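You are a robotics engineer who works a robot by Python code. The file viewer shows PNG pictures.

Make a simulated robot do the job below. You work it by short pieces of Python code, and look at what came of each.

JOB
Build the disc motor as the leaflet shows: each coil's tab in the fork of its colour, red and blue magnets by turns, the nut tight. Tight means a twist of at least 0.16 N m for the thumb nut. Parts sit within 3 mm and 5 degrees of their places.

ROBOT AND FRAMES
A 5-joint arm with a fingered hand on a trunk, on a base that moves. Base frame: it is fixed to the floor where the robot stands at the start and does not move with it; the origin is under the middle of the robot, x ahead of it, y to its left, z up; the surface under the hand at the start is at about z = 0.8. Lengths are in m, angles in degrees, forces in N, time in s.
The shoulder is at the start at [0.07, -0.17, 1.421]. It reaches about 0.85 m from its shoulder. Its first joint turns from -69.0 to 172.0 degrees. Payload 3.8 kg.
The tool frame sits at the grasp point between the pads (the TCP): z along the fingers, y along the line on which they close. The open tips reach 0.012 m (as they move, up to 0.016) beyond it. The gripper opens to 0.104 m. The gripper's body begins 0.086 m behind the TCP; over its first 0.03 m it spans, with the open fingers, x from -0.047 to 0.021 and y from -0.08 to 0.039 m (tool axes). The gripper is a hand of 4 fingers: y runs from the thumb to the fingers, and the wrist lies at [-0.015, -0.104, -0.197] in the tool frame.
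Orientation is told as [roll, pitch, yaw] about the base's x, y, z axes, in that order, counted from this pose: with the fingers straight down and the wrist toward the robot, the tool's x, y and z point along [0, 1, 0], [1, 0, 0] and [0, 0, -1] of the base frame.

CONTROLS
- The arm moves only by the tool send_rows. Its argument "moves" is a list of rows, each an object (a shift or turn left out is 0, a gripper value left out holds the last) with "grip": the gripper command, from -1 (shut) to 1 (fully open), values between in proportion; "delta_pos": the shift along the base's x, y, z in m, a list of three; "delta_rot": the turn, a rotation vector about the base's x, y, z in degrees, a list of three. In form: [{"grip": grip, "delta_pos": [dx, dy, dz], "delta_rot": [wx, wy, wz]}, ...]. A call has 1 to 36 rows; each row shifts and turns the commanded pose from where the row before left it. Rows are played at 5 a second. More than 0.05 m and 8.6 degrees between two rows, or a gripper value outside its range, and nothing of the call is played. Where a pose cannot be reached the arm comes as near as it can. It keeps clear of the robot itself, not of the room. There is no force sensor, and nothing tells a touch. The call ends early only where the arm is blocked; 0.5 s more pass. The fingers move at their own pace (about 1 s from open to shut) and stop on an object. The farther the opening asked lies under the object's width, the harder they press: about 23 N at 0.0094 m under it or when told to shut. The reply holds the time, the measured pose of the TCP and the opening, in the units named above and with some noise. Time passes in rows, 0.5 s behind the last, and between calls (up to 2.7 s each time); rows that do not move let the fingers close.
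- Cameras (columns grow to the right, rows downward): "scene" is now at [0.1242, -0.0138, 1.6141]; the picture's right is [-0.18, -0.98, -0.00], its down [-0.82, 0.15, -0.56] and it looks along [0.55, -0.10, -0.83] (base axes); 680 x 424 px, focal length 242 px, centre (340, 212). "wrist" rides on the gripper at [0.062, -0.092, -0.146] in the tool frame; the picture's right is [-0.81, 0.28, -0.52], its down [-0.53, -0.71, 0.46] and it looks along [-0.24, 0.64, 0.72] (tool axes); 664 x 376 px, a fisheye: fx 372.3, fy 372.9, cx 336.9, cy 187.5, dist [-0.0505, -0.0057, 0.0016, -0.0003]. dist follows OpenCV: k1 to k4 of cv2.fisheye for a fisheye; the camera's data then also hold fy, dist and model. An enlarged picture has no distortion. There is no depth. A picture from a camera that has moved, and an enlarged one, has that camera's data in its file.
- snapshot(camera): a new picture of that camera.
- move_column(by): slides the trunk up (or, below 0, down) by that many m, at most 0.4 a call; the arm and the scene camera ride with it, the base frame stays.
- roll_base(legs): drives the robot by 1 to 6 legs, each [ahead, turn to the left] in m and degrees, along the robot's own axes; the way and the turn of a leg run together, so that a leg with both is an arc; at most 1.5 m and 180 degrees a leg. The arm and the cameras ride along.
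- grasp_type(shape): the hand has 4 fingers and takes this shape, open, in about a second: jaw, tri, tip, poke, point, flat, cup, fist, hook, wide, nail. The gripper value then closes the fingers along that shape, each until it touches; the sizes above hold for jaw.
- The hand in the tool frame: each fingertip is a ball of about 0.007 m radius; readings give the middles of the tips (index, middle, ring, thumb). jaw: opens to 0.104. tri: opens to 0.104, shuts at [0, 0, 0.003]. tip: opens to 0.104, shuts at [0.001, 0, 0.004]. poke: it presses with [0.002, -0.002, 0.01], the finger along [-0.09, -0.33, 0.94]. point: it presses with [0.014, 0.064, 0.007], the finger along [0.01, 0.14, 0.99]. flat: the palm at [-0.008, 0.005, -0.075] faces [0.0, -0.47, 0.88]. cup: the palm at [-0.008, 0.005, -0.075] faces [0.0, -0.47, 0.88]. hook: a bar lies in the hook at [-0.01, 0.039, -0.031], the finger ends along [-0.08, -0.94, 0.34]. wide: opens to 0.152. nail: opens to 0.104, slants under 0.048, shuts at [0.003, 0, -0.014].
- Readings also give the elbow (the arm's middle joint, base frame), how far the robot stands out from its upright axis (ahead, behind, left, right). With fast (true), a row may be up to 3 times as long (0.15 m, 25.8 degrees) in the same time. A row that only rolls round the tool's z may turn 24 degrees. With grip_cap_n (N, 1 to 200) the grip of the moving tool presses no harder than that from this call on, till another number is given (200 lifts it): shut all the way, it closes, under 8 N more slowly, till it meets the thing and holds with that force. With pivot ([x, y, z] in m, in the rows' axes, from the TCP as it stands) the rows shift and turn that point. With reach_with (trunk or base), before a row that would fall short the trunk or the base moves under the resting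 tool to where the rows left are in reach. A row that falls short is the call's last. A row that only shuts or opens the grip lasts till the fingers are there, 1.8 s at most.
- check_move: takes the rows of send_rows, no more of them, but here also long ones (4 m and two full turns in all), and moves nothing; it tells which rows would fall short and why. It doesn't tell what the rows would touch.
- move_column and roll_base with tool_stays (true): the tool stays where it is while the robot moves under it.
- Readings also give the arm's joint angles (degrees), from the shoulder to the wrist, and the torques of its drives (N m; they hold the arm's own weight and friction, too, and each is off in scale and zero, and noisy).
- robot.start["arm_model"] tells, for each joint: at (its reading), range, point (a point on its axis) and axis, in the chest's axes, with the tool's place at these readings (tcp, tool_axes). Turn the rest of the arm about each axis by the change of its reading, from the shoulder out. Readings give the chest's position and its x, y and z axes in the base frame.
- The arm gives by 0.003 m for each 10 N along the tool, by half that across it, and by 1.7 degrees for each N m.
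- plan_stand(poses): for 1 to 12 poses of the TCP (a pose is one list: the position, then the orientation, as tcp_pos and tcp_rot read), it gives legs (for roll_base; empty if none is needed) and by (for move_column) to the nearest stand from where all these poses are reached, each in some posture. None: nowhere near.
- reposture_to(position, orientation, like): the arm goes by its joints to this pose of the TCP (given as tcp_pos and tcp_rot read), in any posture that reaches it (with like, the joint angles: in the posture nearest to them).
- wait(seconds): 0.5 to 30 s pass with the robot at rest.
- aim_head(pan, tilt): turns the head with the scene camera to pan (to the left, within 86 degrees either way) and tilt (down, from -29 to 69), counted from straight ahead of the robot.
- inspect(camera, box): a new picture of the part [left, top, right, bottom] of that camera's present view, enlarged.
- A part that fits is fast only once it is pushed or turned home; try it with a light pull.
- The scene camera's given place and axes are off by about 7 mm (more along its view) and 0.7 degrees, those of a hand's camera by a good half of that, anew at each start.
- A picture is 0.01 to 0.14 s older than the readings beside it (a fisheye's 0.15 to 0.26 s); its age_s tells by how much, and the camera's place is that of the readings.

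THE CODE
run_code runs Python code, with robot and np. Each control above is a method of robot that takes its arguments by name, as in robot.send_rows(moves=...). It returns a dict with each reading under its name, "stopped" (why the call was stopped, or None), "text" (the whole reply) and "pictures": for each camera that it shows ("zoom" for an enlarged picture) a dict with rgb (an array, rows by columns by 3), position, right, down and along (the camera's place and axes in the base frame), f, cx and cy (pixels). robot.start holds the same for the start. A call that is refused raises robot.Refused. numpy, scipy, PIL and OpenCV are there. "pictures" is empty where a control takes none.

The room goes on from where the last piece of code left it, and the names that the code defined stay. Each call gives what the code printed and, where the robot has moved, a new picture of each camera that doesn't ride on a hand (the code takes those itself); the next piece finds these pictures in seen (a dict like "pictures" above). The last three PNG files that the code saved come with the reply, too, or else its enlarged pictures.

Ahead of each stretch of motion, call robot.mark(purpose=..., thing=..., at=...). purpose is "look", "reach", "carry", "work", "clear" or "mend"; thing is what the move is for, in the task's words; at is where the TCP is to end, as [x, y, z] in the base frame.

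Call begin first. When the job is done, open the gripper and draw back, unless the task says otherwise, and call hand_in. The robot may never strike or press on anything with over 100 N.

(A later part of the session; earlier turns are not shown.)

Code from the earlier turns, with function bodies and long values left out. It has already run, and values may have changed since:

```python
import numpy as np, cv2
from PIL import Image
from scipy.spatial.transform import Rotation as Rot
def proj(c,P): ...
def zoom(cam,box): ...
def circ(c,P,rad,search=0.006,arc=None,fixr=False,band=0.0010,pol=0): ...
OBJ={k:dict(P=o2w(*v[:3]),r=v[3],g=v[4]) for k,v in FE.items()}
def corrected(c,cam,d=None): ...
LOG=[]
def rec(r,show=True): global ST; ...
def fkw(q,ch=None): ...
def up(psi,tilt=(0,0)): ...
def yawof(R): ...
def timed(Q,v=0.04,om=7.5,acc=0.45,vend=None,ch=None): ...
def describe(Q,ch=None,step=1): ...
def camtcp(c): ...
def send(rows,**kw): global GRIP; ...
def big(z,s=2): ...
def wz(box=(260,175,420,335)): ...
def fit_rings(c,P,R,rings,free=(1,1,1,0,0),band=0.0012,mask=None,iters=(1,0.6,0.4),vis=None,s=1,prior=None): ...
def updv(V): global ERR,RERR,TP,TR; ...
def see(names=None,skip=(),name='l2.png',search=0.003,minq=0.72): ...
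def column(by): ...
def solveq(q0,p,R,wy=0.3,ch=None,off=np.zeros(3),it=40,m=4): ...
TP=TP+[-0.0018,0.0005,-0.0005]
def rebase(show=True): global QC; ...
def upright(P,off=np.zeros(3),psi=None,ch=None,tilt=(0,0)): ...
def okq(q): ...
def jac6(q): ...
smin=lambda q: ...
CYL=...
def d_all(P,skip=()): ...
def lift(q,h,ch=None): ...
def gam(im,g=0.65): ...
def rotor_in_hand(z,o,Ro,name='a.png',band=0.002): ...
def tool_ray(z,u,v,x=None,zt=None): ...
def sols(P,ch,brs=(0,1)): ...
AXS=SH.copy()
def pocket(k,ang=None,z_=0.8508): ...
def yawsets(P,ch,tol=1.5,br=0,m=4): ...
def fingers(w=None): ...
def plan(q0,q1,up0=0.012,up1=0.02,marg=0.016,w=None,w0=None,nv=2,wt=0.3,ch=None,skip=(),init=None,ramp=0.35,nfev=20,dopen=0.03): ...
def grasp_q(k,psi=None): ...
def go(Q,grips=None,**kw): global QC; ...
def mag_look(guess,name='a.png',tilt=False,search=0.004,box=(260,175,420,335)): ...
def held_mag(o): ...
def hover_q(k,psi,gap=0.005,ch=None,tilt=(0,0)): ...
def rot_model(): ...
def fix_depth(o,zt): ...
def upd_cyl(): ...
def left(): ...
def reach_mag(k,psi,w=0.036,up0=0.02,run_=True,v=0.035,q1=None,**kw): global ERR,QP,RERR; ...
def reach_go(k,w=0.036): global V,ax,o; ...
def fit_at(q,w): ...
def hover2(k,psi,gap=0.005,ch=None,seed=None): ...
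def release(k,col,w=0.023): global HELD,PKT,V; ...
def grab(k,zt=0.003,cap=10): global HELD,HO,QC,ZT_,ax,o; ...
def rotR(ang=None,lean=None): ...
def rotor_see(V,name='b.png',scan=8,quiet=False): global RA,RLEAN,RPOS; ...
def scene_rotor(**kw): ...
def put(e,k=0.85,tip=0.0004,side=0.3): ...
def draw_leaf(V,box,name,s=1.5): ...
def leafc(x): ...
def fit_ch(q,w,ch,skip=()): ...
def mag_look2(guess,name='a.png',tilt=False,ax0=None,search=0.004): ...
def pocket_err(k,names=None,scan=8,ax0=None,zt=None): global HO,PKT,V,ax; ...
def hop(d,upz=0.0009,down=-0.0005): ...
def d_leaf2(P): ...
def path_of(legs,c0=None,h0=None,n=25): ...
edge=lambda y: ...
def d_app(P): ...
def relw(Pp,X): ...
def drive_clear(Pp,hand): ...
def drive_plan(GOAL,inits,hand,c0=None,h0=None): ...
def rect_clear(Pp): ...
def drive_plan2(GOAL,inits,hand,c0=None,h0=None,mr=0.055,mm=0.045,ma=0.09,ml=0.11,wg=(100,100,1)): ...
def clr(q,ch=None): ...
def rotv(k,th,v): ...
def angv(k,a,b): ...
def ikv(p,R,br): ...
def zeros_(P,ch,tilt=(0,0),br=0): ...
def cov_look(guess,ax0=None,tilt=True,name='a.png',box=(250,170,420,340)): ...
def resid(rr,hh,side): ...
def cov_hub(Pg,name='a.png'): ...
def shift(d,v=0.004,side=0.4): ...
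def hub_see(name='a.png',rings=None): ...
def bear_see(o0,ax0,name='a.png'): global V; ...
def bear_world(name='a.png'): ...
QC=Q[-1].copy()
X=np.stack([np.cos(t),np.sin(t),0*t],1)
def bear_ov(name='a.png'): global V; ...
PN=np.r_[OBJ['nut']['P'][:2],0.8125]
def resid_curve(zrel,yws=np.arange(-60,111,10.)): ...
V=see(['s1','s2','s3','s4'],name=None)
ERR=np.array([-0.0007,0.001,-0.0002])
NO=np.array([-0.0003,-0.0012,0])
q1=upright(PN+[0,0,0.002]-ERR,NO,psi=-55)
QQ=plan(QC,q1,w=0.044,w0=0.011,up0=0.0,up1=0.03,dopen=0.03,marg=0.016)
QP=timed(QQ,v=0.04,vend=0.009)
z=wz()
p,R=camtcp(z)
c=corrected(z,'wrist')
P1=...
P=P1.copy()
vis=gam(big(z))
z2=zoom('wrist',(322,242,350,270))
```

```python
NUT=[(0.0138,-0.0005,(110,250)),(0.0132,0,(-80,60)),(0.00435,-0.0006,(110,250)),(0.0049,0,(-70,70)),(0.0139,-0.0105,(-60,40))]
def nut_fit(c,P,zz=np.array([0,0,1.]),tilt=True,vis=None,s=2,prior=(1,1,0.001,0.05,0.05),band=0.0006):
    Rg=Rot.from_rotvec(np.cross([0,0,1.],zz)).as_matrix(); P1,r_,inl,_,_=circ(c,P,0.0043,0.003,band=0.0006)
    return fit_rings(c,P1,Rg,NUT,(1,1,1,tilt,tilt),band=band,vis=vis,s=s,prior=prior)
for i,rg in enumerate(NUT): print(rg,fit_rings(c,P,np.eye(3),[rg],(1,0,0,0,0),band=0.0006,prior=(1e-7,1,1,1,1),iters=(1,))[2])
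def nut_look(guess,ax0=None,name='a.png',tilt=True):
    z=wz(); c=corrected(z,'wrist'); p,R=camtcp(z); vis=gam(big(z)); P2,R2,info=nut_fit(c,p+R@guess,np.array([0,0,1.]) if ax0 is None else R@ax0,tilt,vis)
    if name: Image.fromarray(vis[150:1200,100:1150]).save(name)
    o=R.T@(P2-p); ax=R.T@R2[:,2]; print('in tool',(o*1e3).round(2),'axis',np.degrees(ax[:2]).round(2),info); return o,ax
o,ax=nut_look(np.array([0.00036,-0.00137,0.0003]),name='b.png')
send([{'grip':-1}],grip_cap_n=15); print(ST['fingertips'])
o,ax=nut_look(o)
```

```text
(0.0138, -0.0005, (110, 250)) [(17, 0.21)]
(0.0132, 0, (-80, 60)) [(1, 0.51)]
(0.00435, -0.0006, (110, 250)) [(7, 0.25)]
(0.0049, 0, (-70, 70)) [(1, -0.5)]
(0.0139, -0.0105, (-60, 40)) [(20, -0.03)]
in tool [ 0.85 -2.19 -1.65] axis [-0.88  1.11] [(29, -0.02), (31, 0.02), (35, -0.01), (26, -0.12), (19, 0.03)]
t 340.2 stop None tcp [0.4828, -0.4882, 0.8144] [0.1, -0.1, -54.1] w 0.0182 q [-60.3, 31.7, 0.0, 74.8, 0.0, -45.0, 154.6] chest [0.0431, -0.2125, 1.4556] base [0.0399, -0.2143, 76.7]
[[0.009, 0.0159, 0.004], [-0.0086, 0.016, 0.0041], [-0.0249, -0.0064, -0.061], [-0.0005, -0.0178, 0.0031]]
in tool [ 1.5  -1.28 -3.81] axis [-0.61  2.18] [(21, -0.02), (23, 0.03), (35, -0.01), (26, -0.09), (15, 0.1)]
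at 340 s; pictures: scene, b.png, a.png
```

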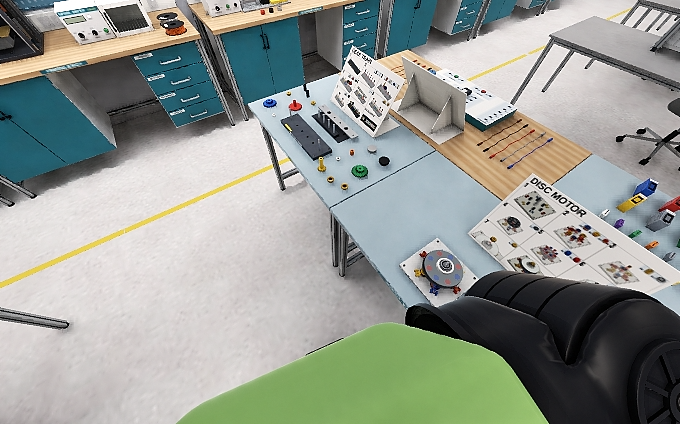

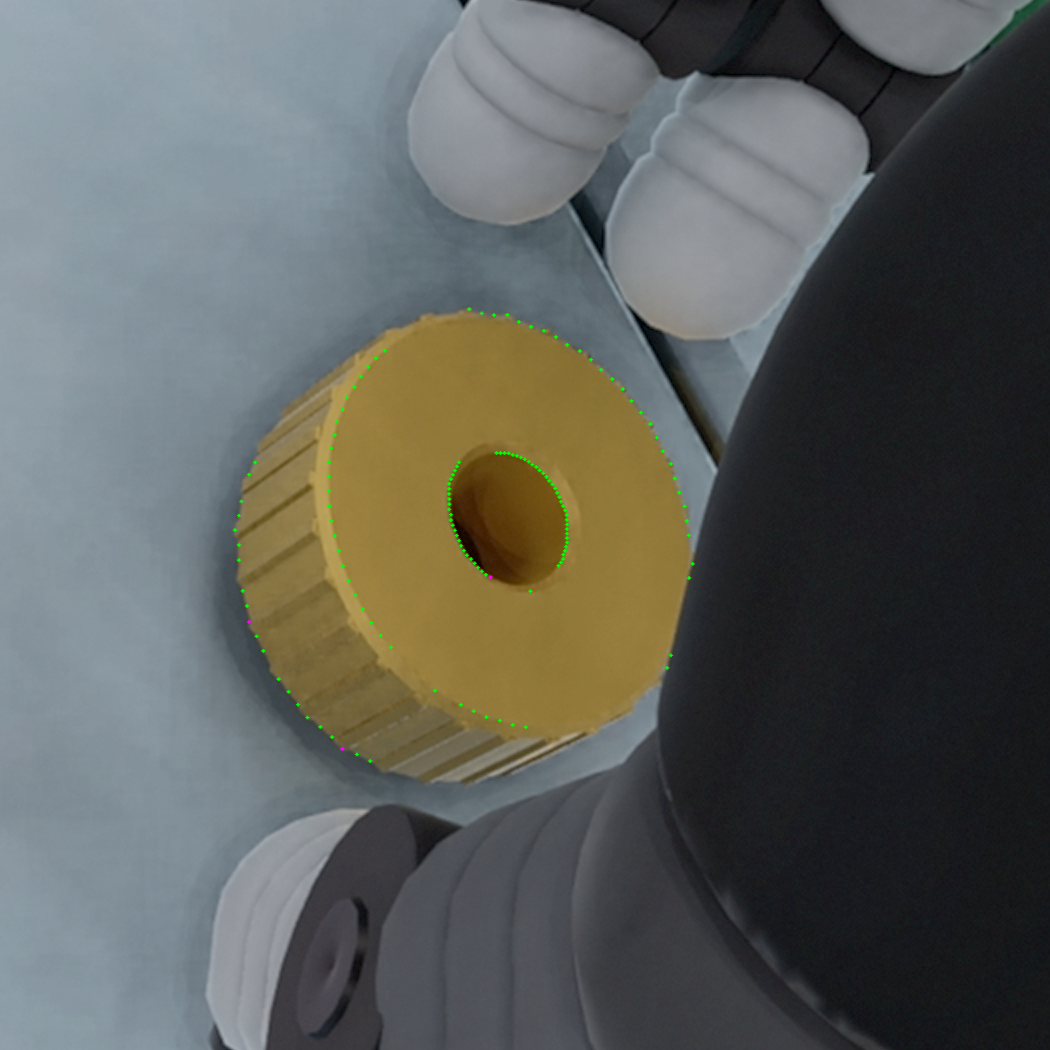

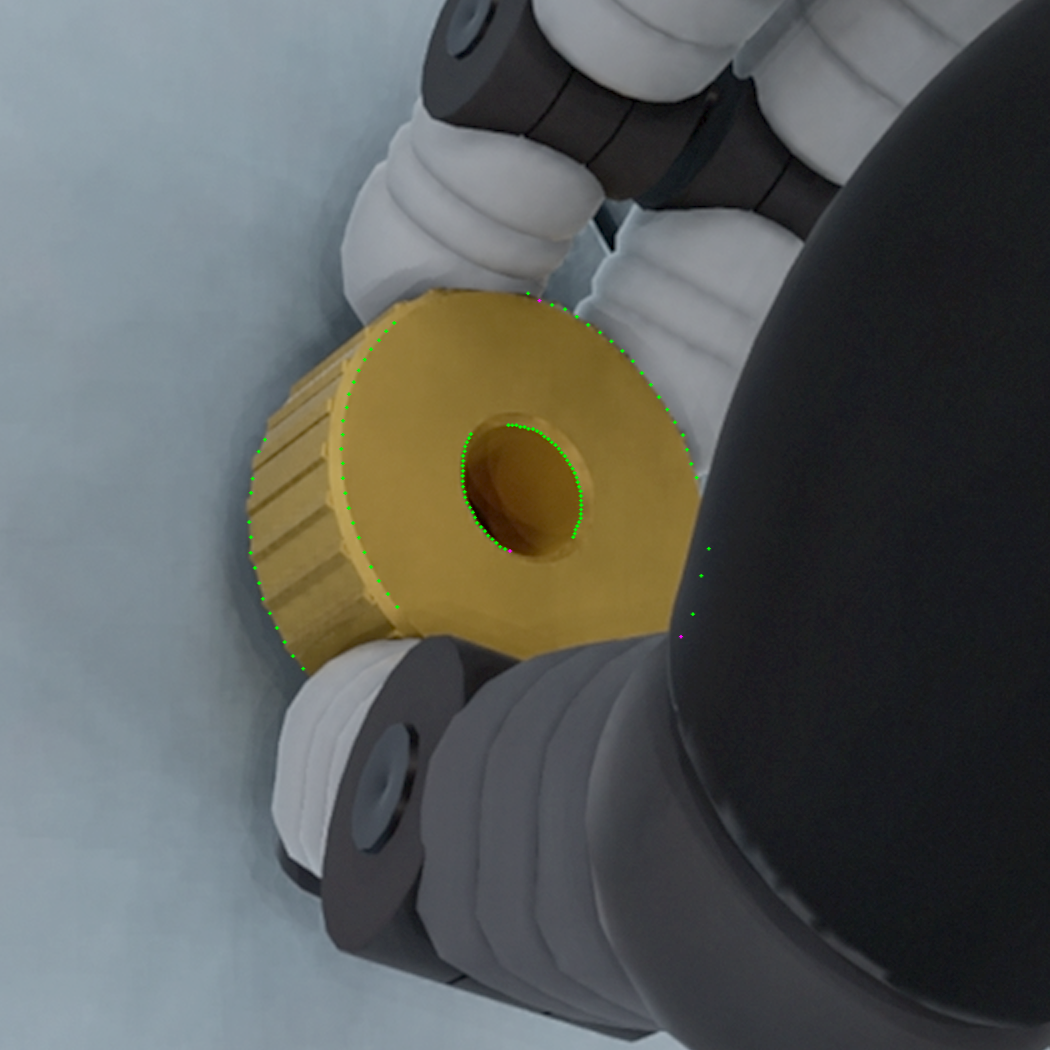

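```python
# calibrate on the level nut (picture z, camera c, top at P)
Pn,_,inf=fit_rings(c,P,np.eye(3),[(0.01365,0,(-100,100))],(1,1,0,0,0),band=0.0009); print((Pn-P)*1e3,inf)
def rad_for(Pn,hh,side,rs):
    best=None
    for r__ in rs:
        n,m=fit_rings(c,Pn,np.eye(3),[(r__,hh,side)],(1,0,0,0,0),band=0.0004,prior=(1e-7,1,1,1,1),iters=(1,))[2][0]
        if m is not None and (best is None or (n,-abs(m))>best[0]): best=((n,-abs(m)),r__)
    return round(best[1],5),best[0]
for side in ((-100,-60),(-30,30),(60,100)): print('face',side,rad_for(P,0,side,np.arange(0.0124,0.0138,0.00005)))
for side in ((-110,-70),(-30,30),(70,110)): print('hole',side,rad_for(P,0,side,np.arange(0.0040,0.0054,0.00005)))
for side in ((80,120),(150,210),(240,280)): print('bore',side,rad_for(P,-0.0006,side,np.arange(0.0038,0.0050,0.00005)))
for side in ((90,130),(150,210),(230,270)): print('rim',side,rad_for(P,-0.0005,side,np.arange(0.0132,0.0145,0.00005)))
```

```text
[-0.03488124  0.17631188  0.        ] [(23, 0.02)]
face (-100, -60) (np.float64(0.0131), (7, -0.02))
face (-30, 30) (np.float64(0.0128), (14, -0.01))
face (60, 100) (np.float64(0.0138), (3, -0.21))
hole (-110, -70) (np.float64(0.00425), (9, -0.02))
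hole (-30, 30) (np.float64(0.0043), (15, -0.01))
hole (70, 110) (np.float64(0.0043), (10, -0.01))
bore (80, 120) (np.float64(0.00435), (10, -0.01))
bore (150, 210) (np.float64(0.00475), (15, -0.01))
bore (240, 280) (np.float64(0.0044), (8, -0.05))
rim (90, 130) (np.float64(0.01385), (7, -0.02))
rim (150, 210) (np.float64(0.0141), (15, -0.01))
rim (230, 270) (np.float64(0.014), (8, -0.01))
at 340 s; pictures: none, as the robot has not moved
```

```python
NUT=[(0.00435,-0.0007,0),(0.0131,0,(-100,50)),(0.0137,-0.0007,(100,250))]
P2,R2,info=nut_fit(c,P,prior=(1,1,0.0002,0.05,0.05)); print((P2-P)*1e3,np.degrees(R2[:2,2]),info)
for hh in (-0.0105,-0.011,-0.0115): print(hh,fit_rings(c,P2,np.eye(3),[(0.0139,hh,(-60,40))],(1,0,0,0,0),band=0.0008,prior=(1e-7,1,1,1,1),iters=(1,))[2])
NUT.append((0.0139,-0.0111,(-60,40)))
P2,R2,info=nut_fit(c,P,prior=(1,1,0.0002,0.05,0.05)); print((P2-P)*1e3,np.degrees(R2[:2,2]),info)
def nut_look(guess,ax0=None,name='a.png',tilt=True,sz=0.0002):
    z=wz(); c=corrected(z,'wrist'); p,R=camtcp(z); vis=gam(big(z)); P2,R2,info=nut_fit(c,p+R@guess,np.array([0,0,1.]) if ax0 is None else R@ax0,tilt,vis,prior=(1,1,sz,0.05,0.05))
    if name: Image.fromarray(vis[150:1200,100:1150]).save(name)
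    o=R.T@(P2-p); ax=R.T@R2[:,2]; print('in tool',(o*1e3).round(2),'axis',np.degrees(ax[:2]).round(2),info); return o,ax
o,ax=nut_look(np.array([0,0.0009,-0.0002])); HO=o.copy(); AXH=ax.copy()
CYL.pop('nut'); HELD=[[HO[0]+0.011*np.cos(a),HO[1]+0.011*np.sin(a),HO[2]+0.013,0.0037] for a in np.arange(8)*np.pi/4]+[[HO[0],HO[1],HO[2]+0.013,0.0037]]
SX=np.array([AXS[0]+0.0001,AXS[1]-0.0003]); ERR=np.array([-0.0008,0.0005,0])
q1=upright(np.r_[SX,0.899+0.005+0.0167]-ERR,HO,psi=64); print(q1.round(0),yawof(fkw(q1)[1]),smin(q1),okq(q1),clr(q1))
QQ=plan(QC,q1,w=0.02,w0=0.02,up0=0.018,up1=0.012,marg=0.018,nv=3); QP=timed(QQ,v=0.035,vend=0.008); describe(QP)
for q in QP:
    p,R=fkw(q); H=np.array(fingers(0.02)+HELD); print(round((d_all(p+ERR+H[:,:3]@R.T)-H[:,3]).min()*1e3),end=' ')
```

```text
[0.03396955 0.079739   0.73501146] [0.15908265 0.33452375] [(86, -0.04), (33, 0.02), (30, -0.01)]
-0.0105 [(6, 0.3)]
-0.011 [(18, 0.05)]
-0.0115 [(7, -0.21)]
[0.02741108 0.07418855 0.7274866 ] [0.17817124 0.34010496] [(86, -0.04), (33, 0.02), (29, -0.02), (20, -0.01)]
in tool [ 1.02 -0.37 -2.51] axis [1.19 1.44] [(79, -0.03), (25, 0.02), (27, 0.01), (13, 0.02)]
[-49.  61.  99. -19.  73.] 62.0607176166613 0.34692798883264697 True {'leaf': (0.237, 18), 'app': (0.534, 7), 'leaf2': (0.769, 7)}
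costs [np.float64(0.257), np.float64(0.257), np.float64(0.257)]
clear mm [ 2 13 18 22 29 38 49 50 45 31 31 14 12  7] min inner 12.2 max tilt 6.6 body [0.195 0.07  0.078]
0 [ 0.483 -0.489  0.815] yaw -54.2 [-0.1  0. ] [-60.  32.  74. -45. 154.]
1 [ 0.485 -0.485  0.822] yaw -53.1 [-0.  -0.1] [-62.  33.  77. -46. 155.]
2 [ 0.495 -0.465  0.829] yaw -49.4 [ 0.4 -0.5] [-62.  35.  80. -47. 153.]
3 [ 0.51  -0.435  0.833] yaw -43.8 [ 1.  -1.1] [-62.  37.  83. -48. 149.]
4 [ 0.524 -0.405  0.836] yaw -37.9 [ 1.8 -1.6] [-61.  39.  85. -49. 145.]
5 [ 0.537 -0.374  0.84 ] yaw -31.5 [ 2.8 -1.9] [-60.  42.  87. -49. 140.]
6 [ 0.548 -0.344  0.846] yaw -24.6 [ 3.9 -2. ] [-60.  44.  89. -48. 136.]
7 [ 0.557 -0.314  0.853] yaw -17.5 [ 4.9 -1.9] [-59.  47.  91. -47. 132.]
8 [ 0.564 -0.285  0.86 ] yaw -10.3 [ 5.8 -1.7] [-59.  50.  93. -45. 127.]
9 [ 0.571 -0.257  0.868] yaw -3.2 [ 6.3 -1.4] [-58.  52.  94. -44. 123.]
10 [ 0.577 -0.229  0.876] yaw 4.0 [ 6.5 -1.1] [-58.  55.  95. -42. 119.]
11 [ 0.582 -0.202  0.885] yaw 11.2 [ 6.4 -0.9] [-57.  57.  97. -40. 114.]
12 [ 0.587 -0.176  0.894] yaw 18.3 [ 5.9 -0.8] [-56.  60.  97. -39. 110.]
13 [ 0.589 -0.151  0.903] yaw 25.5 [ 5.4 -0.8] [-55.  62.  98. -36. 105.]
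14 [ 0.59  -0.128  0.911] yaw 32.6 [ 4.7 -0.9] [-54.  64.  99. -34. 101.]
15 [ 0.588 -0.108  0.918] yaw 39.7 [ 4.2 -0.9] [-54.  65.  99. -31.  96.]
16 [ 0.582 -0.091  0.923] yaw 46.9 [ 3.6 -0.8] [-53.  66. 100. -28.  90.]
17 [ 0.574 -0.079  0.926] yaw 53.3 [ 2.9 -0.5] [-52.  66. 100. -25.  85.]
18 [ 0.567 -0.071  0.926] yaw 58.1 [ 2.1 -0.3] [-52.  65. 100. -22.  80.]
19 [ 0.561 -0.066  0.924] yaw 61.2 [ 1.1 -0.1] [-51.  64. 100. -20.  76.]
20 [ 0.558 -0.064  0.92 ] yaw 62.2 [0.3 0. ] [-50.  62.  99. -19.  74.]
21 [ 0.558 -0.064  0.918] yaw 62.1 [-0. -0.] [-49.  61.  99. -19.  73.]
2 9 16 19 22 27 32 39 46 54 49 57 41 30 33 31 20 13 12 10 6 4
at 340 s; pictures: scene, a.png
```

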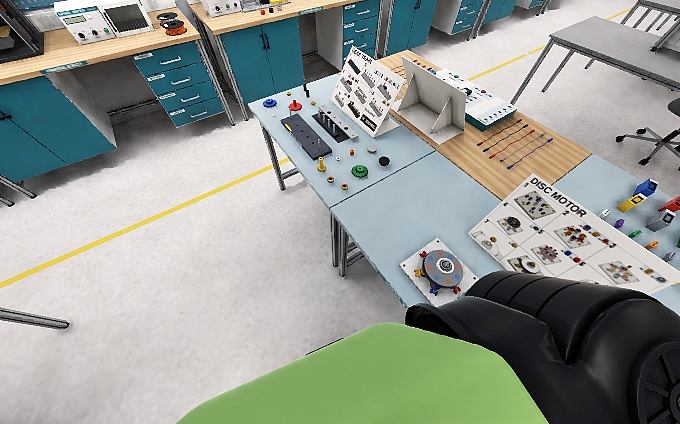

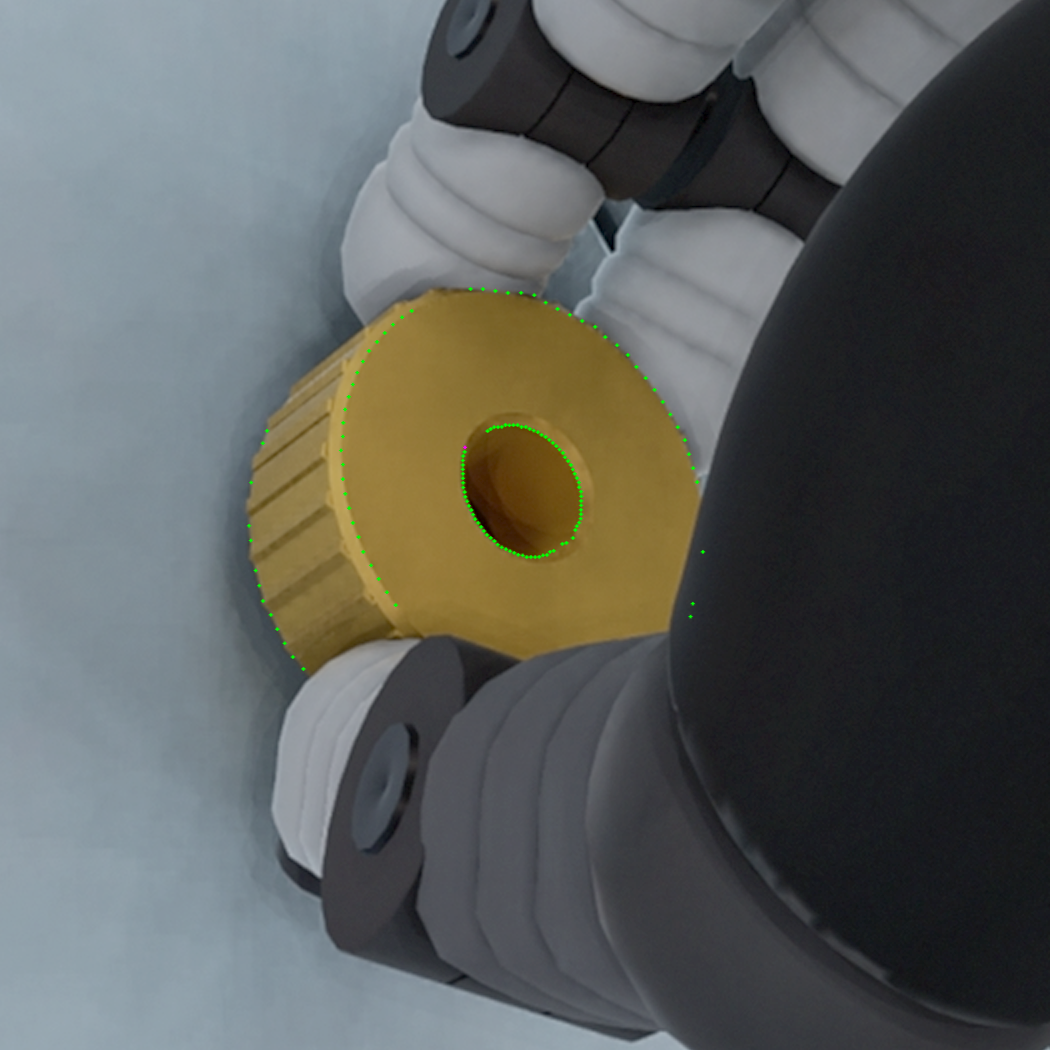

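```python
HO=np.array([0.0004,0.00055,-0.001]); q1=upright(np.r_[SX,0.899+0.005+0.0167]-ERR,HO,psi=64)
QQ=plan(QC,q1,w=0.02,w0=0.02,up0=0.018,up1=0.012,marg=0.018,nv=3); QP=timed(QQ,v=0.035,vend=0.008)
robot.mark(purpose='carry',thing='thumb nut',at=[float(SX[0]),float(SX[1]),0.905]); go(QP); print(ST['fingertips'])
V=see(['s1','s2','s3','s4'],name=None); o,ax=nut_look(HO,ax0=AXH)
print('top',((TP+TR@o-np.r_[SX,0.899])*1e3).round(2),'lean',np.degrees((TR@ax)[:2]).round(1))
s=robot.snapshot(camera='wrist')['pictures']['wrist']; Image.fromarray(gam(big(s,2))).save('c.png')
```

```text
costs [np.float64(0.263), np.float64(0.263), np.float64(0.263)]
clear mm [ 2 13 18 23 30 40 51 52 43 33 30 15 13  8] min inner 13.8 max tilt 7.2 body [0.197 0.07  0.079]
t 344.9 stop None tcp [0.5568, -0.063, 0.9202] [0.2, -0.1, 64.9] w 0.0189 q [-49.8, 62.3, 0.0, 98.2, 0.0, -16.1, 71.7] chest [0.0433, -0.2125, 1.456] base [0.0399, -0.2143, 76.7]
q-qc [-0.03  0.09 -0.11  0.44 -0.02]
rebase by [-0.    0.02 -0.37] cmd-joints [ 0.19 -0.46 -0.64]
[[0.009, 0.0159, 0.004], [-0.0086, 0.016, 0.0041], [-0.0248, -0.0051, -0.0651], [-0.0005, -0.0178, 0.0031]]
view shift [-0.68  0.14 -0.02] [0.01 0.04 0.02] {'s3': (0.02, 0.07)}
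true tcp [ 0.5564 -0.063   0.9199] yaw 64.98 tilt [-0.08  0.25] err [-0.75  1.2   0.27] [0.   0.09 0.03] true-joints [-0.56  0.74 -0.37] true-read [-0.38  0.04 -0.26]
in tool [ 0.63 -0.78 -0.79] axis [0.96 1.91] [(90, -0.05), (22, 0.02), (8, 0.01), (14, 0.02)]
top [-0.58 -0.41 21.73] lean [0.1 2. ]
at 345 s; pictures: scene, a.png, c.png
```

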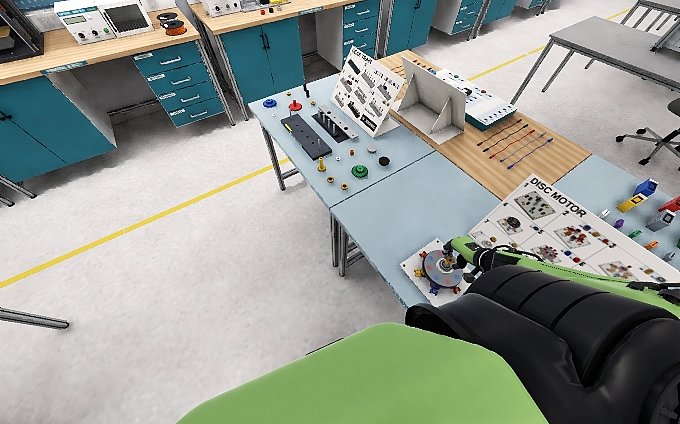

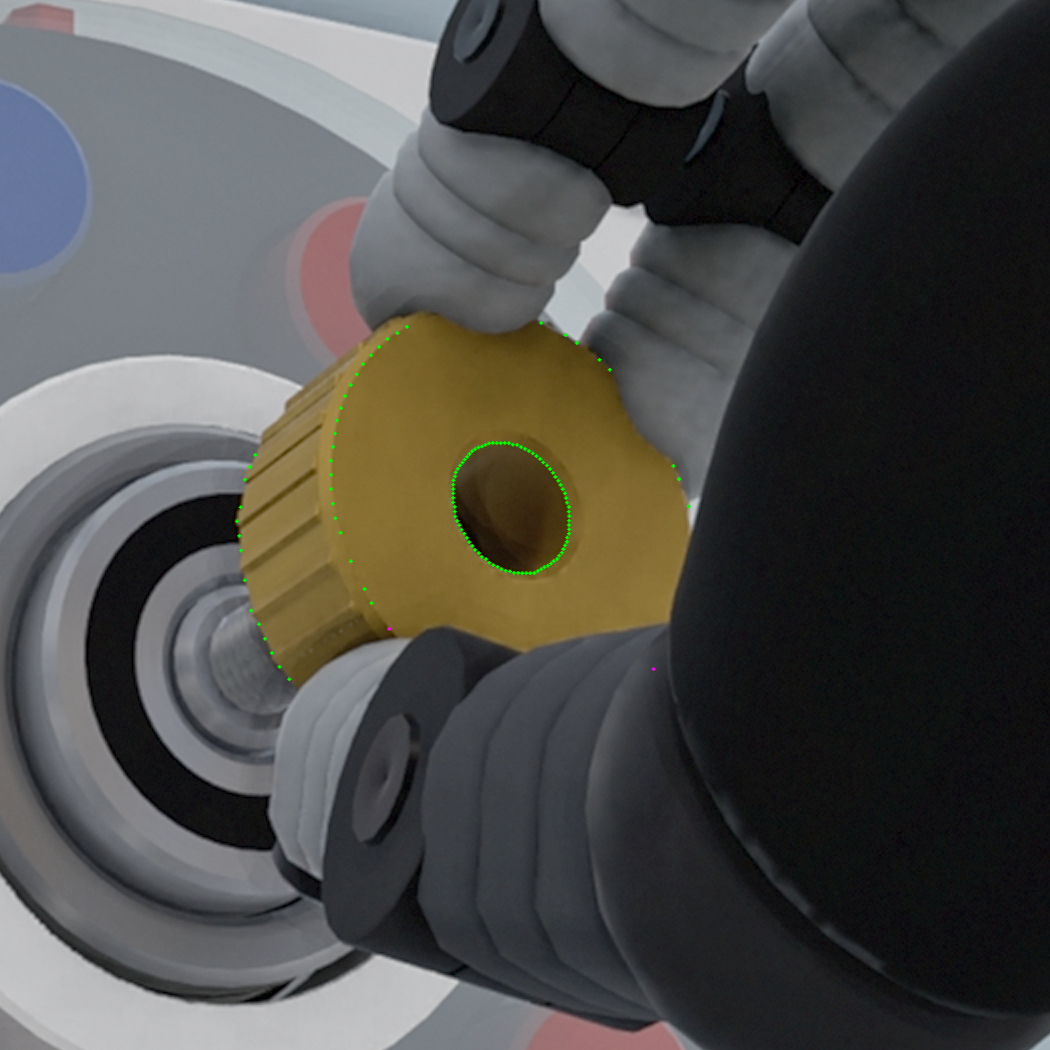

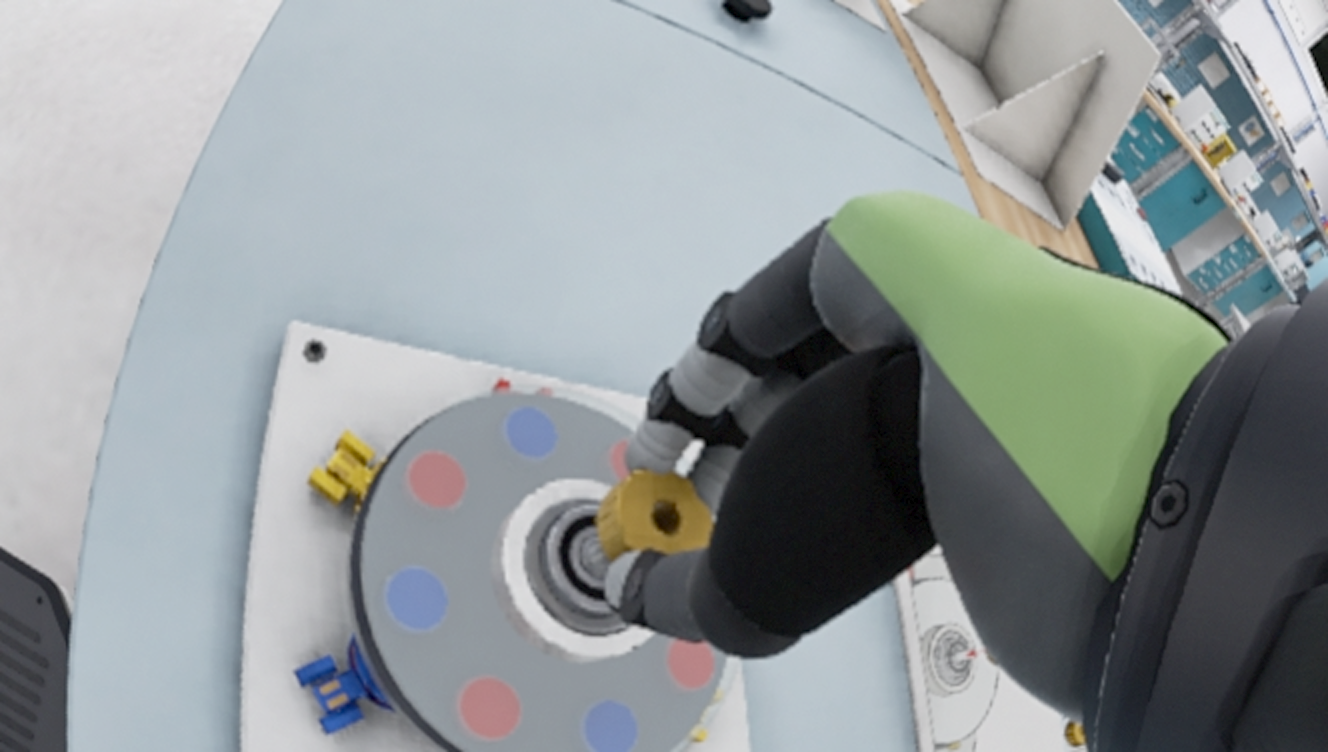

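```python
def nut_shaft(o0,ax0,name='a.png',ztop=None,quiet=False):
    """nut and shaft in one picture; returns the nut in the tool, and sets SXT (shaft in the tool)"""
    global SXT,NW
    z=zoom('wrist',(235,190,395,350)); c=corrected(z,'wrist'); p,R=camtcp(z); vis=gam(big(z,1.6)); R_=TR; Pb0=p+R@(TR.T@(np.r_[SX,0.882]-TP))
    Pw,_,i0=fit_rings(c,Pb0+[0.0004,-0.0008,-0.0063],np.eye(3),[(0.0216,0,(-120,60))],(1,1,0,0,0),band=0.0015,vis=vis,s=1.6)
    Pb,_,i1=fit_rings(c,Pb0,np.eye(3),[(0.01304,0,(-100,50)),(0.0092,0,(-90,40))],(1,1,0,0,0),band=0.0012,vis=vis,s=1.6)
    P2,R2,i2=nut_fit(c,p+R@o0,R@ax0,True,vis,s=1.6,prior=(1,1,0.0002,0.05,0.05)); bot=P2-0.0167*R2[:,2]
    print('bearing-map',((Pb-Pb0)*1e3).round(2),i1,'white-map',((Pw-Pb0)*1e3).round(2),i0); print('nut top - shaft',((P2-Pb)*1e3).round(2),'bottom',((bot-Pb)*1e3).round(2),'lean',np.degrees(R2[:2,2]).round(1),i2)
    if name: Image.fromarray(vis).save(name)
    o=R.T@(P2-p); ax=R.T@R2[:,2]; SXT=R.T@(Pb-p); NW=(P2-Pb,bot-Pb); print('in tool',(o*1e3).round(2),np.degrees(ax[:2]).round(1)); return o,ax
o,ax=nut_shaft(o,ax)
```

```text
bearing-map [-0.07 -0.    0.  ] [(38, 0.03), (33, -0.01)] white-map [ 0.33 -0.74 -6.3 ] [(44, 0.02)]
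nut top - shaft [-0.48 -0.4  38.68] bottom [-0.49 -0.95 21.99] lean [0.  1.9] [(88, -0.05), (21, 0.05), (9, 0.02), (12, 0.04)]
in tool [ 0.57 -0.75 -0.74] [1.  1.8]
at 345 s; pictures: a.png
```

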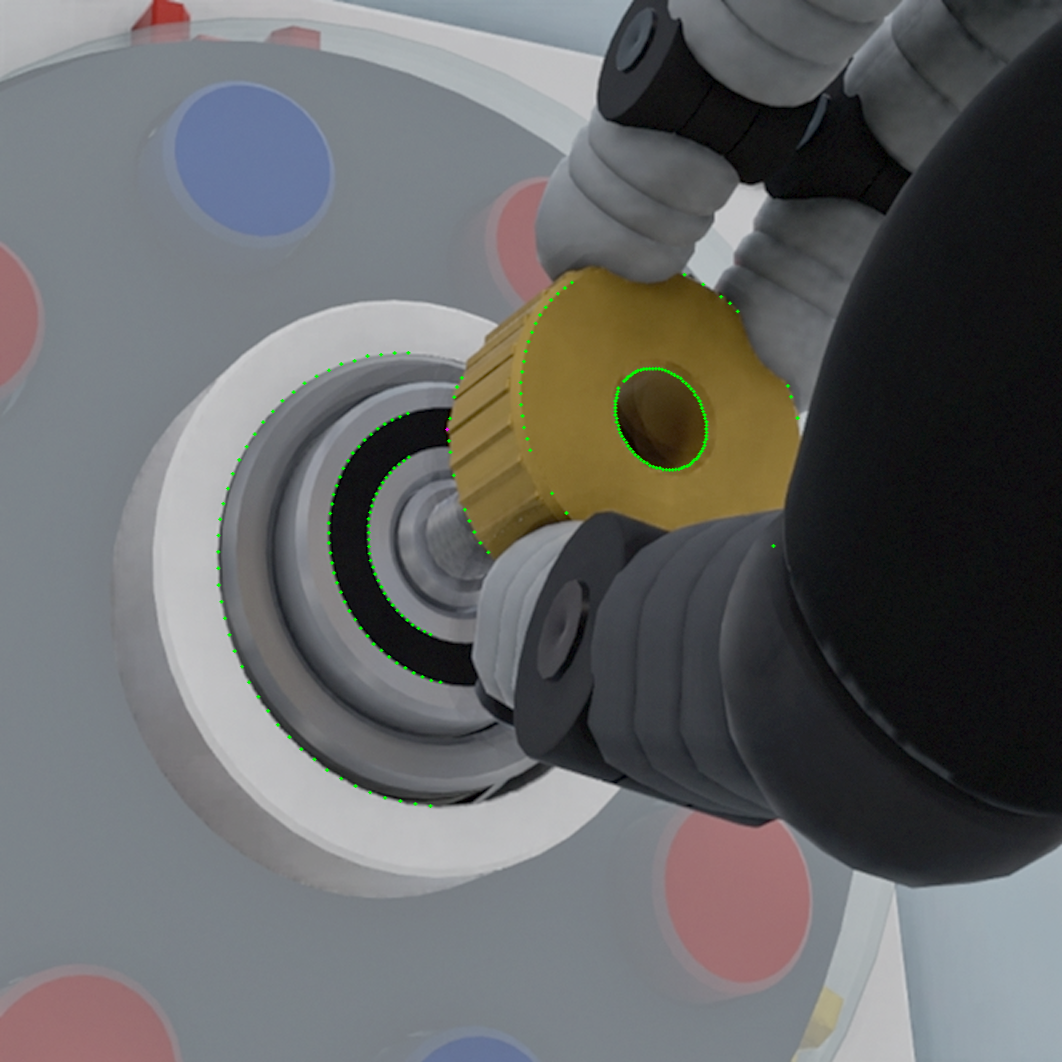

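```python
HO=np.array([0.0003,-0.0003,0.0]); AXH=ax.copy(); OB=HO-0.0167*AXH
def at_yaw(q,P,psi,off,tilt=(0,0),ch=None): return solveq(q,P,up(psi,tilt),6,ch,np.array(off,float))
p,R=fkw(QC); B0=p+R@OB; Q=[QC.copy()]; y0=yawof(R)
for s_ in (0.5,1.0):
    q,r_=at_yaw(Q[-1],B0+np.array([0.0001*s_,0.0006*s_,-0.003*s_]),y0+(69-y0)*s_,OB,tilt=(-1.8*s_,0.9*s_)); Q.append(q)
describe(np.array(Q)); go(np.array(Q))
V=see(['s1','s2','s3','s4'],name=None); o,ax=nut_shaft(o,ax)
```

```text
0 [ 0.557 -0.064  0.92 ] yaw 64.9 [-0.1  0.2] [-50.  62.  98. -16.  72.]
1 [ 0.557 -0.064  0.918] yaw 67.0 [-0.7  0.5] [-50.  62.  97. -13.  70.]
2 [ 0.557 -0.064  0.917] yaw 69.0 [-1.5  1. ] [-49.  61.  95. -10.  68.]
t 345.9 stop None tcp [0.5573, -0.0641, 0.9183] [0.9, -1.5, 68.9] w 0.0189 q [-49.5, 61.7, 0.0, 95.7, 0.0, -10.5, 68.5] chest [0.0432, -0.2125, 1.456] base [0.0399, -0.2143, 76.7]
q-qc [-0.11  0.24  0.27 -0.39  0.41]
rebase by [ 0.06 -0.13 -0.12] cmd-joints [ 0.12 -0.53 -0.95]
view shift [ 0.5  -1.4  -0.91] [-0.1  -0.02 -0.02] {'s3': (0.03, 0.06)}
true tcp [ 0.5566 -0.0634  0.9169] yaw 68.76 tilt [-1.36  0.94] err [-0.62  0.66  0.33] [-0.12  0.05 -0.01] true-joints [-0.5   0.13 -0.62] true-read [-0.67  0.68 -1.39]
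bearing-map [-0.4  -0.12  0.  ] [(38, 0.0), (33, -0.0)] white-map [-0.04 -0.86 -6.3 ] [(42, -0.0)]
nut top - shaft [ 0.43 -0.88 35.54] bottom [ 0.24 -0.9  18.84] lean [0.6 0.1] [(90, -0.05), (21, 0.02), (11, 0.01), (10, 0.02)]
in tool [ 0.31 -0.65 -0.64] [0.4 1.7]
at 346 s; pictures: scene, a.png
```

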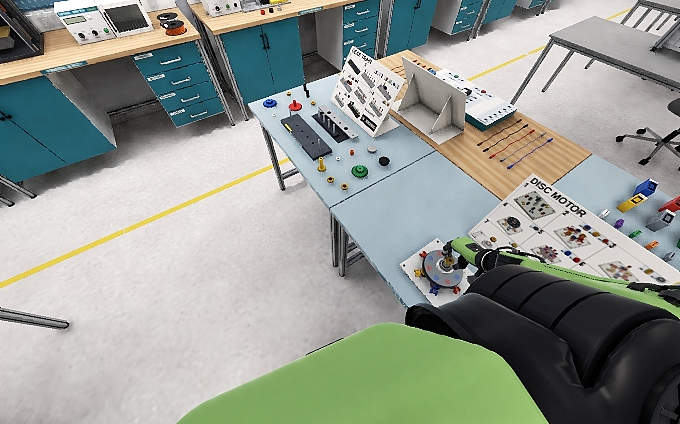

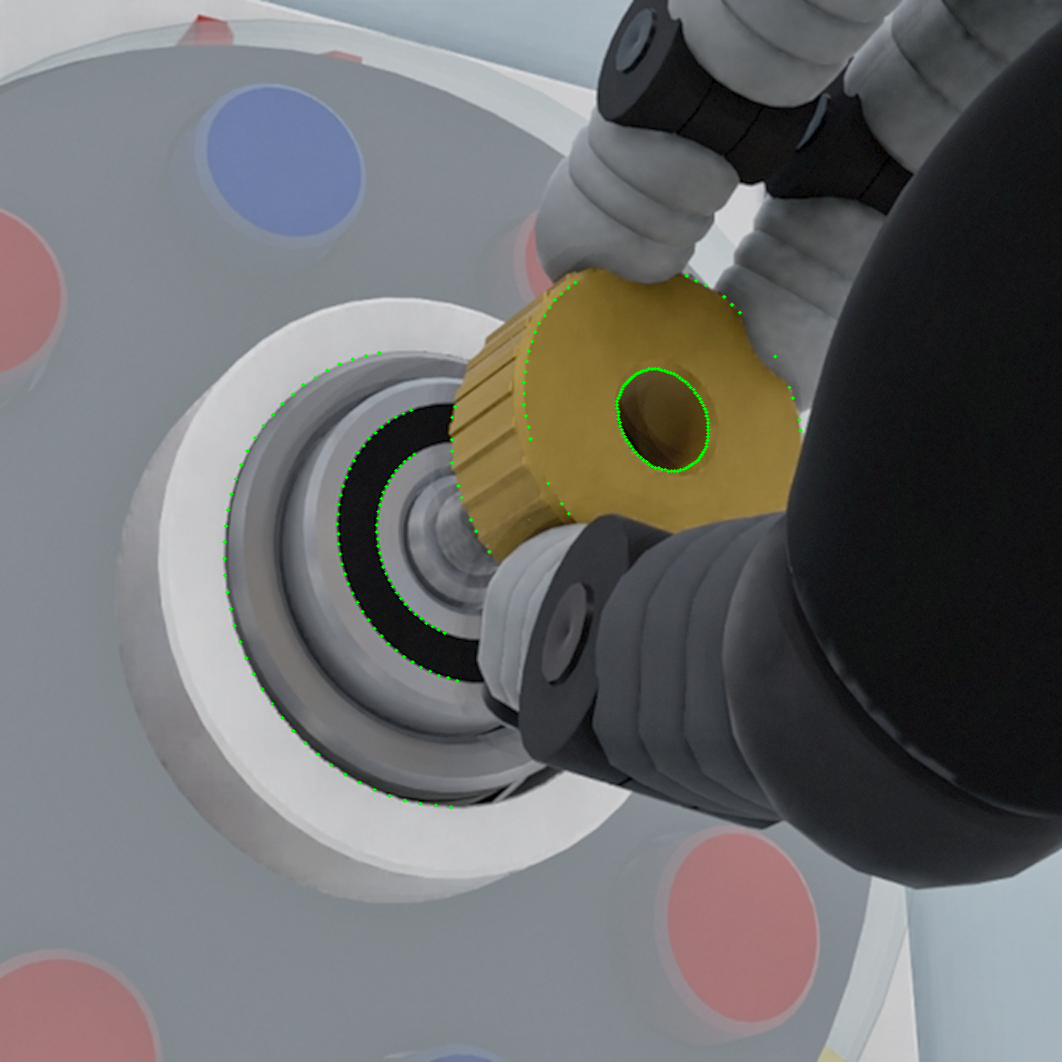

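```python
column(-0.005); rebase(); print(ST['fingertips'],ST['joint torques'],LOG[-2]['joint torques'])
V=see(['s1','s2','s3','s4'],name=None); o,ax=nut_shaft(o,ax)
```

```text
t 346.4 stop None tcp [0.558, -0.0635, 0.9132] [0.9, -1.6, 68.6] w 0.0189 q [-49.2, 61.3, 0.0, 95.5, 0.0, -10.4, 68.1] chest [0.0417, -0.2132, 1.4528] base [0.0399, -0.2143, 76.7]
q-qc [ 0.18 -0.12  0.   -0.05 -0.11]
rebase by [ 1.64  0.94 -1.04] cmd-joints [ 1.61 -0.19 -1.17]
[[0.009, 0.0159, 0.004], [-0.0086, 0.016, 0.0041], [-0.0248, -0.0051, -0.0651], [-0.0005, -0.0178, 0.0031]] [1.43, 7.44, -0.71, 0.88, 0.11, 0.22, -0.14] [1.38, 7.12, -0.79, 1.82, 0.12, 0.29, -0.01]
view shift [0.16 0.57 0.32] [ 0.05 -0.01 -0.01] {'s3': (0.02, 0.05)}
true tcp [ 0.5565 -0.062   0.9134] yaw 68.79 tilt [-1.65  0.93] err [-1.05  1.79  0.97] [-0.18  0.14  0.09] true-joints [ 0.56  1.6  -0.2 ] true-read [-1.55  1.45  0.23]
bearing-map [-1.18  0.27  0.  ] [(38, -0.03), (33, 0.01)] white-map [-0.61 -0.38 -6.3 ] [(40, -0.04)]
nut top - shaft [ 1.12  0.22 32.07] bottom [ 0.63  0.26 15.38] lean [ 1.7 -0.2] [(89, -0.05), (22, 0.01), (11, 0.01), (14, 0.02)]
in tool [ 0.23 -0.59 -0.65] [-0.7  2.1]
at 346 s; pictures: scene, a.png
```

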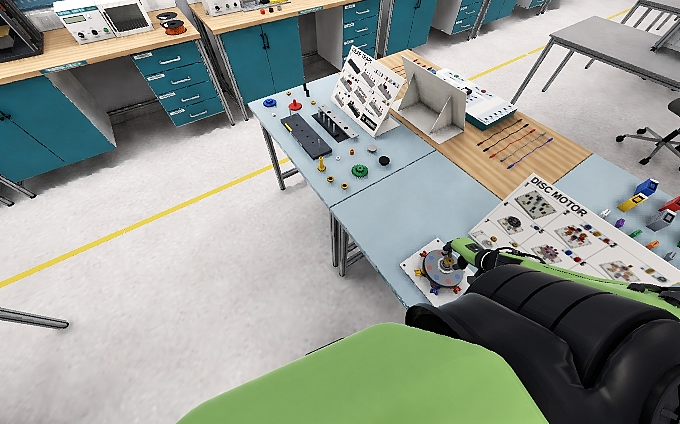

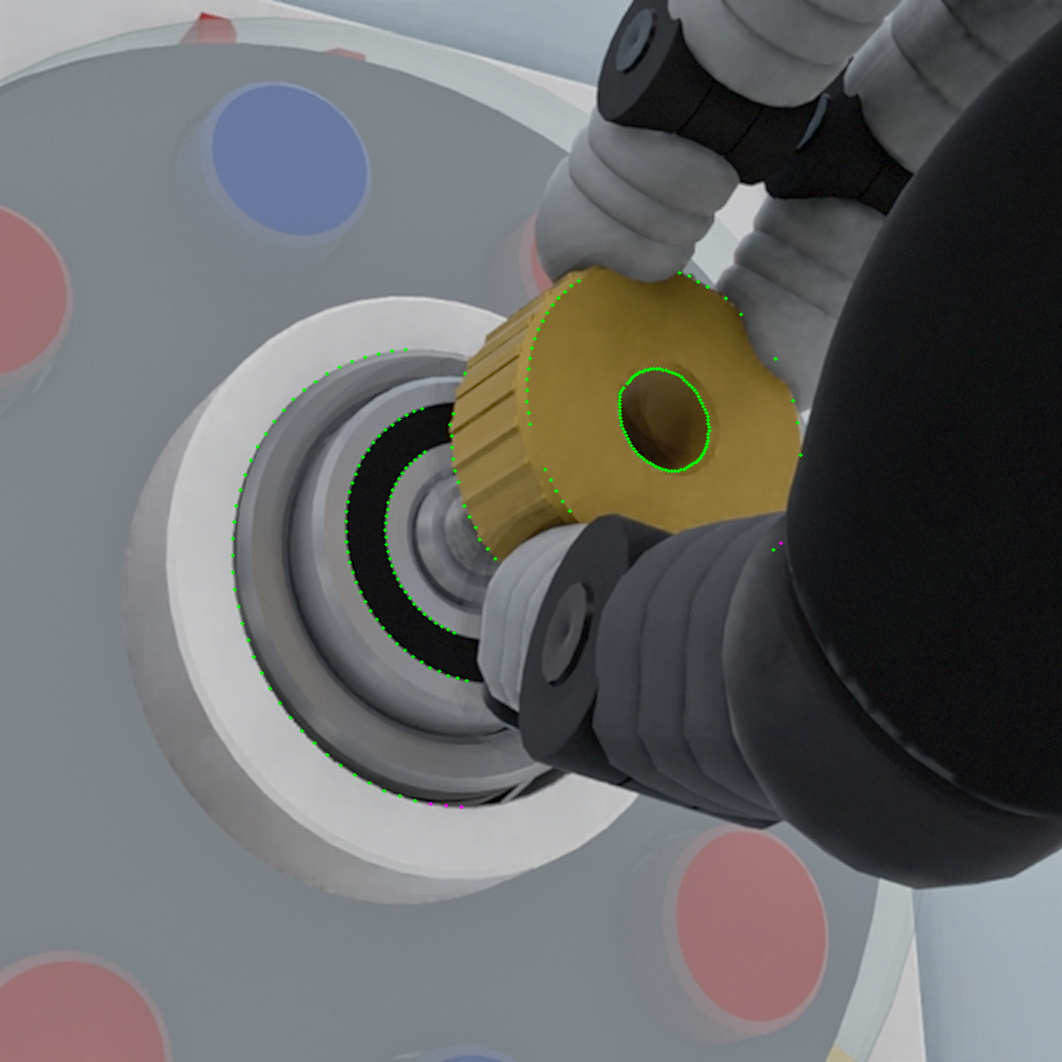

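```python
column(-0.004); rebase(); print(ST['fingertips'],ST['joint torques'],LOG[-2]['joint torques'])
V=see(['s1','s2','s3','s4'],name=None); o,ax=nut_shaft(o,ax)
```

```text
t 347.1 stop None tcp [0.5565, -0.0641, 0.9088] [0.9, -1.4, 68.6] w 0.0189 q [-49.5, 61.8, 0.0, 95.7, 0.0, -10.6, 68.6] chest [0.0427, -0.2141, 1.4476] base [0.0399, -0.2143, 76.7]
q-qc [-0.6   0.86  0.71 -0.58  0.88]
rebase by [-1.   0.9  1.2] cmd-joints [ 0.08  1.19 -1.04]
[[0.009, 0.0159, 0.004], [-0.0086, 0.016, 0.0041], [-0.0248, -0.0051, -0.0651], [-0.0005, -0.0178, 0.0031]] [1.3, 7.33, -0.7, 0.89, 0.1, 0.24, -0.13] [1.43, 7.44, -0.71, 0.88, 0.11, 0.22, -0.14]
view shift [ 0.3   0.06 -0.01] [ 0.   -0.02 -0.01] {'s3': (0.01, 0.07)}
true tcp [ 0.5566 -0.0638  0.9096] yaw 68.80 tilt [-1.4   1.04] err [-0.89  0.01  1.13] [-0.21  0.35  0.14] true-joints [-0.81  1.2   0.08] true-read [0.11 0.28 0.78]
bearing-map [ 0.62 -0.37  0.  ] [(33, 0.04), (28, 0.0)] white-map [ 0.88 -1.17 -6.3 ] [(41, 0.04)]
nut top - shaft [-0.72 -1.11 28.26] bottom [-1.45 -0.97 11.58] lean [ 2.5 -0.5] [(90, -0.05), (23, 0.05), (14, 0.02), (10, 0.02)]
in tool [ 0.35 -0.82 -0.69] [-1.5  1.9]
at 347 s; pictures: scene, a.png
```

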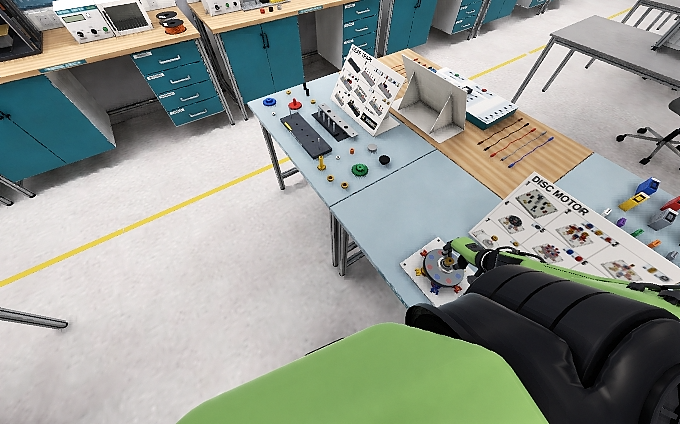

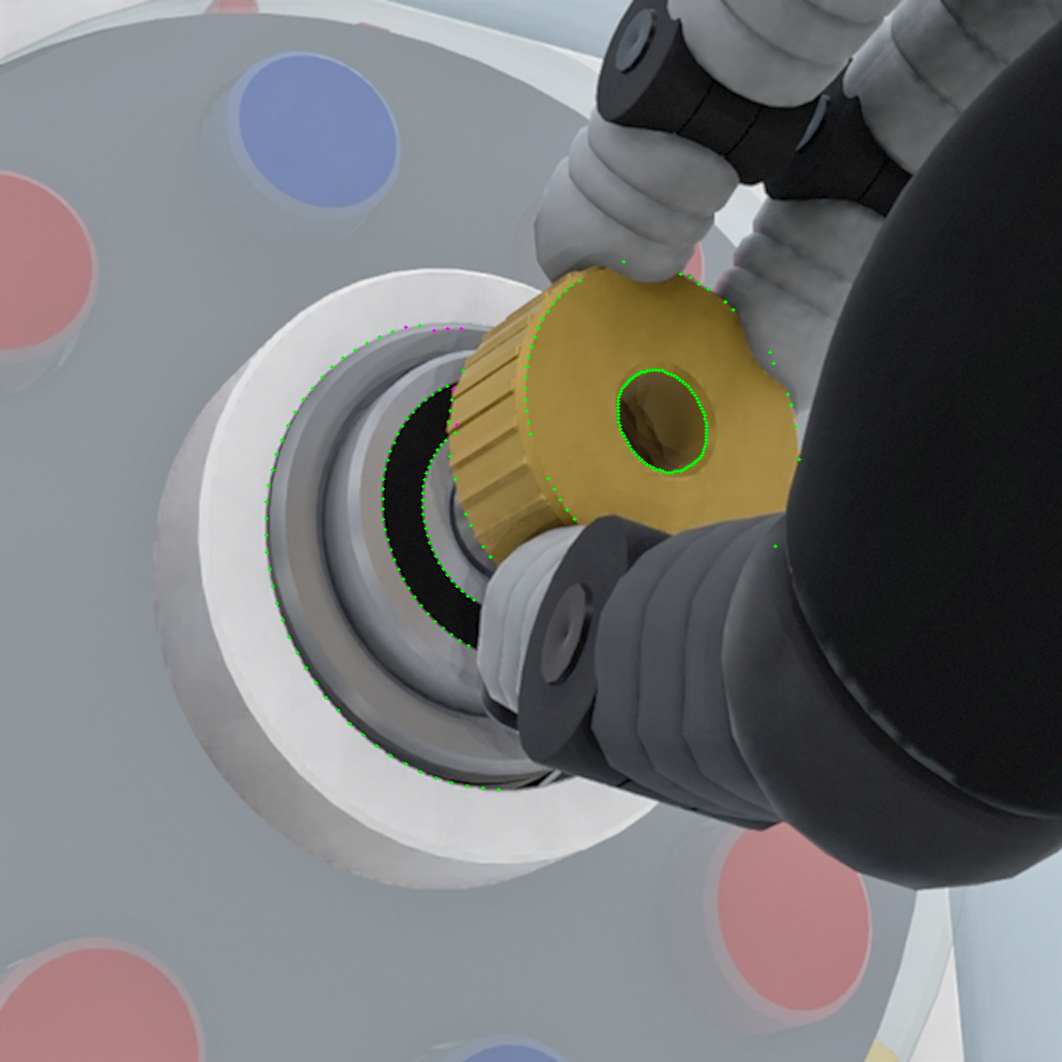

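```python
column(-0.004); rebase(); print(ST['fingertips'],ST['joint torques'],LOG[-2]['joint torques'])
V=see(['s1','s2','s3','s4'],name=None); o,ax=nut_shaft(o,ax)
```

```text
t 347.9 stop None tcp [0.5572, -0.0632, 0.9056] [0.9, -1.4, 68.6] w 0.0192 q [-49.6, 62.1, 0.0, 96.0, 0.0, -10.8, 68.9] chest [0.041, -0.2117, 1.4434] base [0.0399, -0.2144, 76.7]
q-qc [-0.56  0.89  0.5  -0.2   0.92]
rebase by [ 1.3  -2.5  -0.17] cmd-joints [ 1.9  -2.48 -2.48]
[[0.0091, 0.0152, 0.0034], [-0.0086, 0.0153, 0.0034], [-0.0248, -0.0051, -0.0651], [-0.0006, -0.0187, 0.0037]] [1.31, 7.3, -0.61, 0.61, 0.1, -0.13, -0.14] [1.3, 7.33, -0.7, 0.89, 0.1, 0.24, -0.13]
view shift [ 0.07 -0.53 -0.4 ] [-0.05 -0.   -0.  ] {'s3': (0.02, 0.06)}
true tcp [ 0.556  -0.0628  0.9054] yaw 68.79 tilt [-1.33  1.02] err [-1.49  1.03  0.94] [-0.11  0.2   0.05] true-joints [ 0.41 -1.45 -1.54] true-read [-1.23  0.4  -0.2 ]
bearing-map [ 0.4  -0.04  0.  ] [(27, 0.02), (20, -0.01)] white-map [ 0.72 -0.84 -6.3 ] [(41, 0.02)]
nut top - shaft [-1.47 -0.99 24.85] bottom [-1.41 -1.18  8.16] lean [-0.2  0.7] [(81, -0.05), (21, 0.01), (10, 0.01), (13, 0.03)]
in tool [ 0.47 -1.43 -1.48] [1.5 1.9]
at 348 s; pictures: scene, a.png
```

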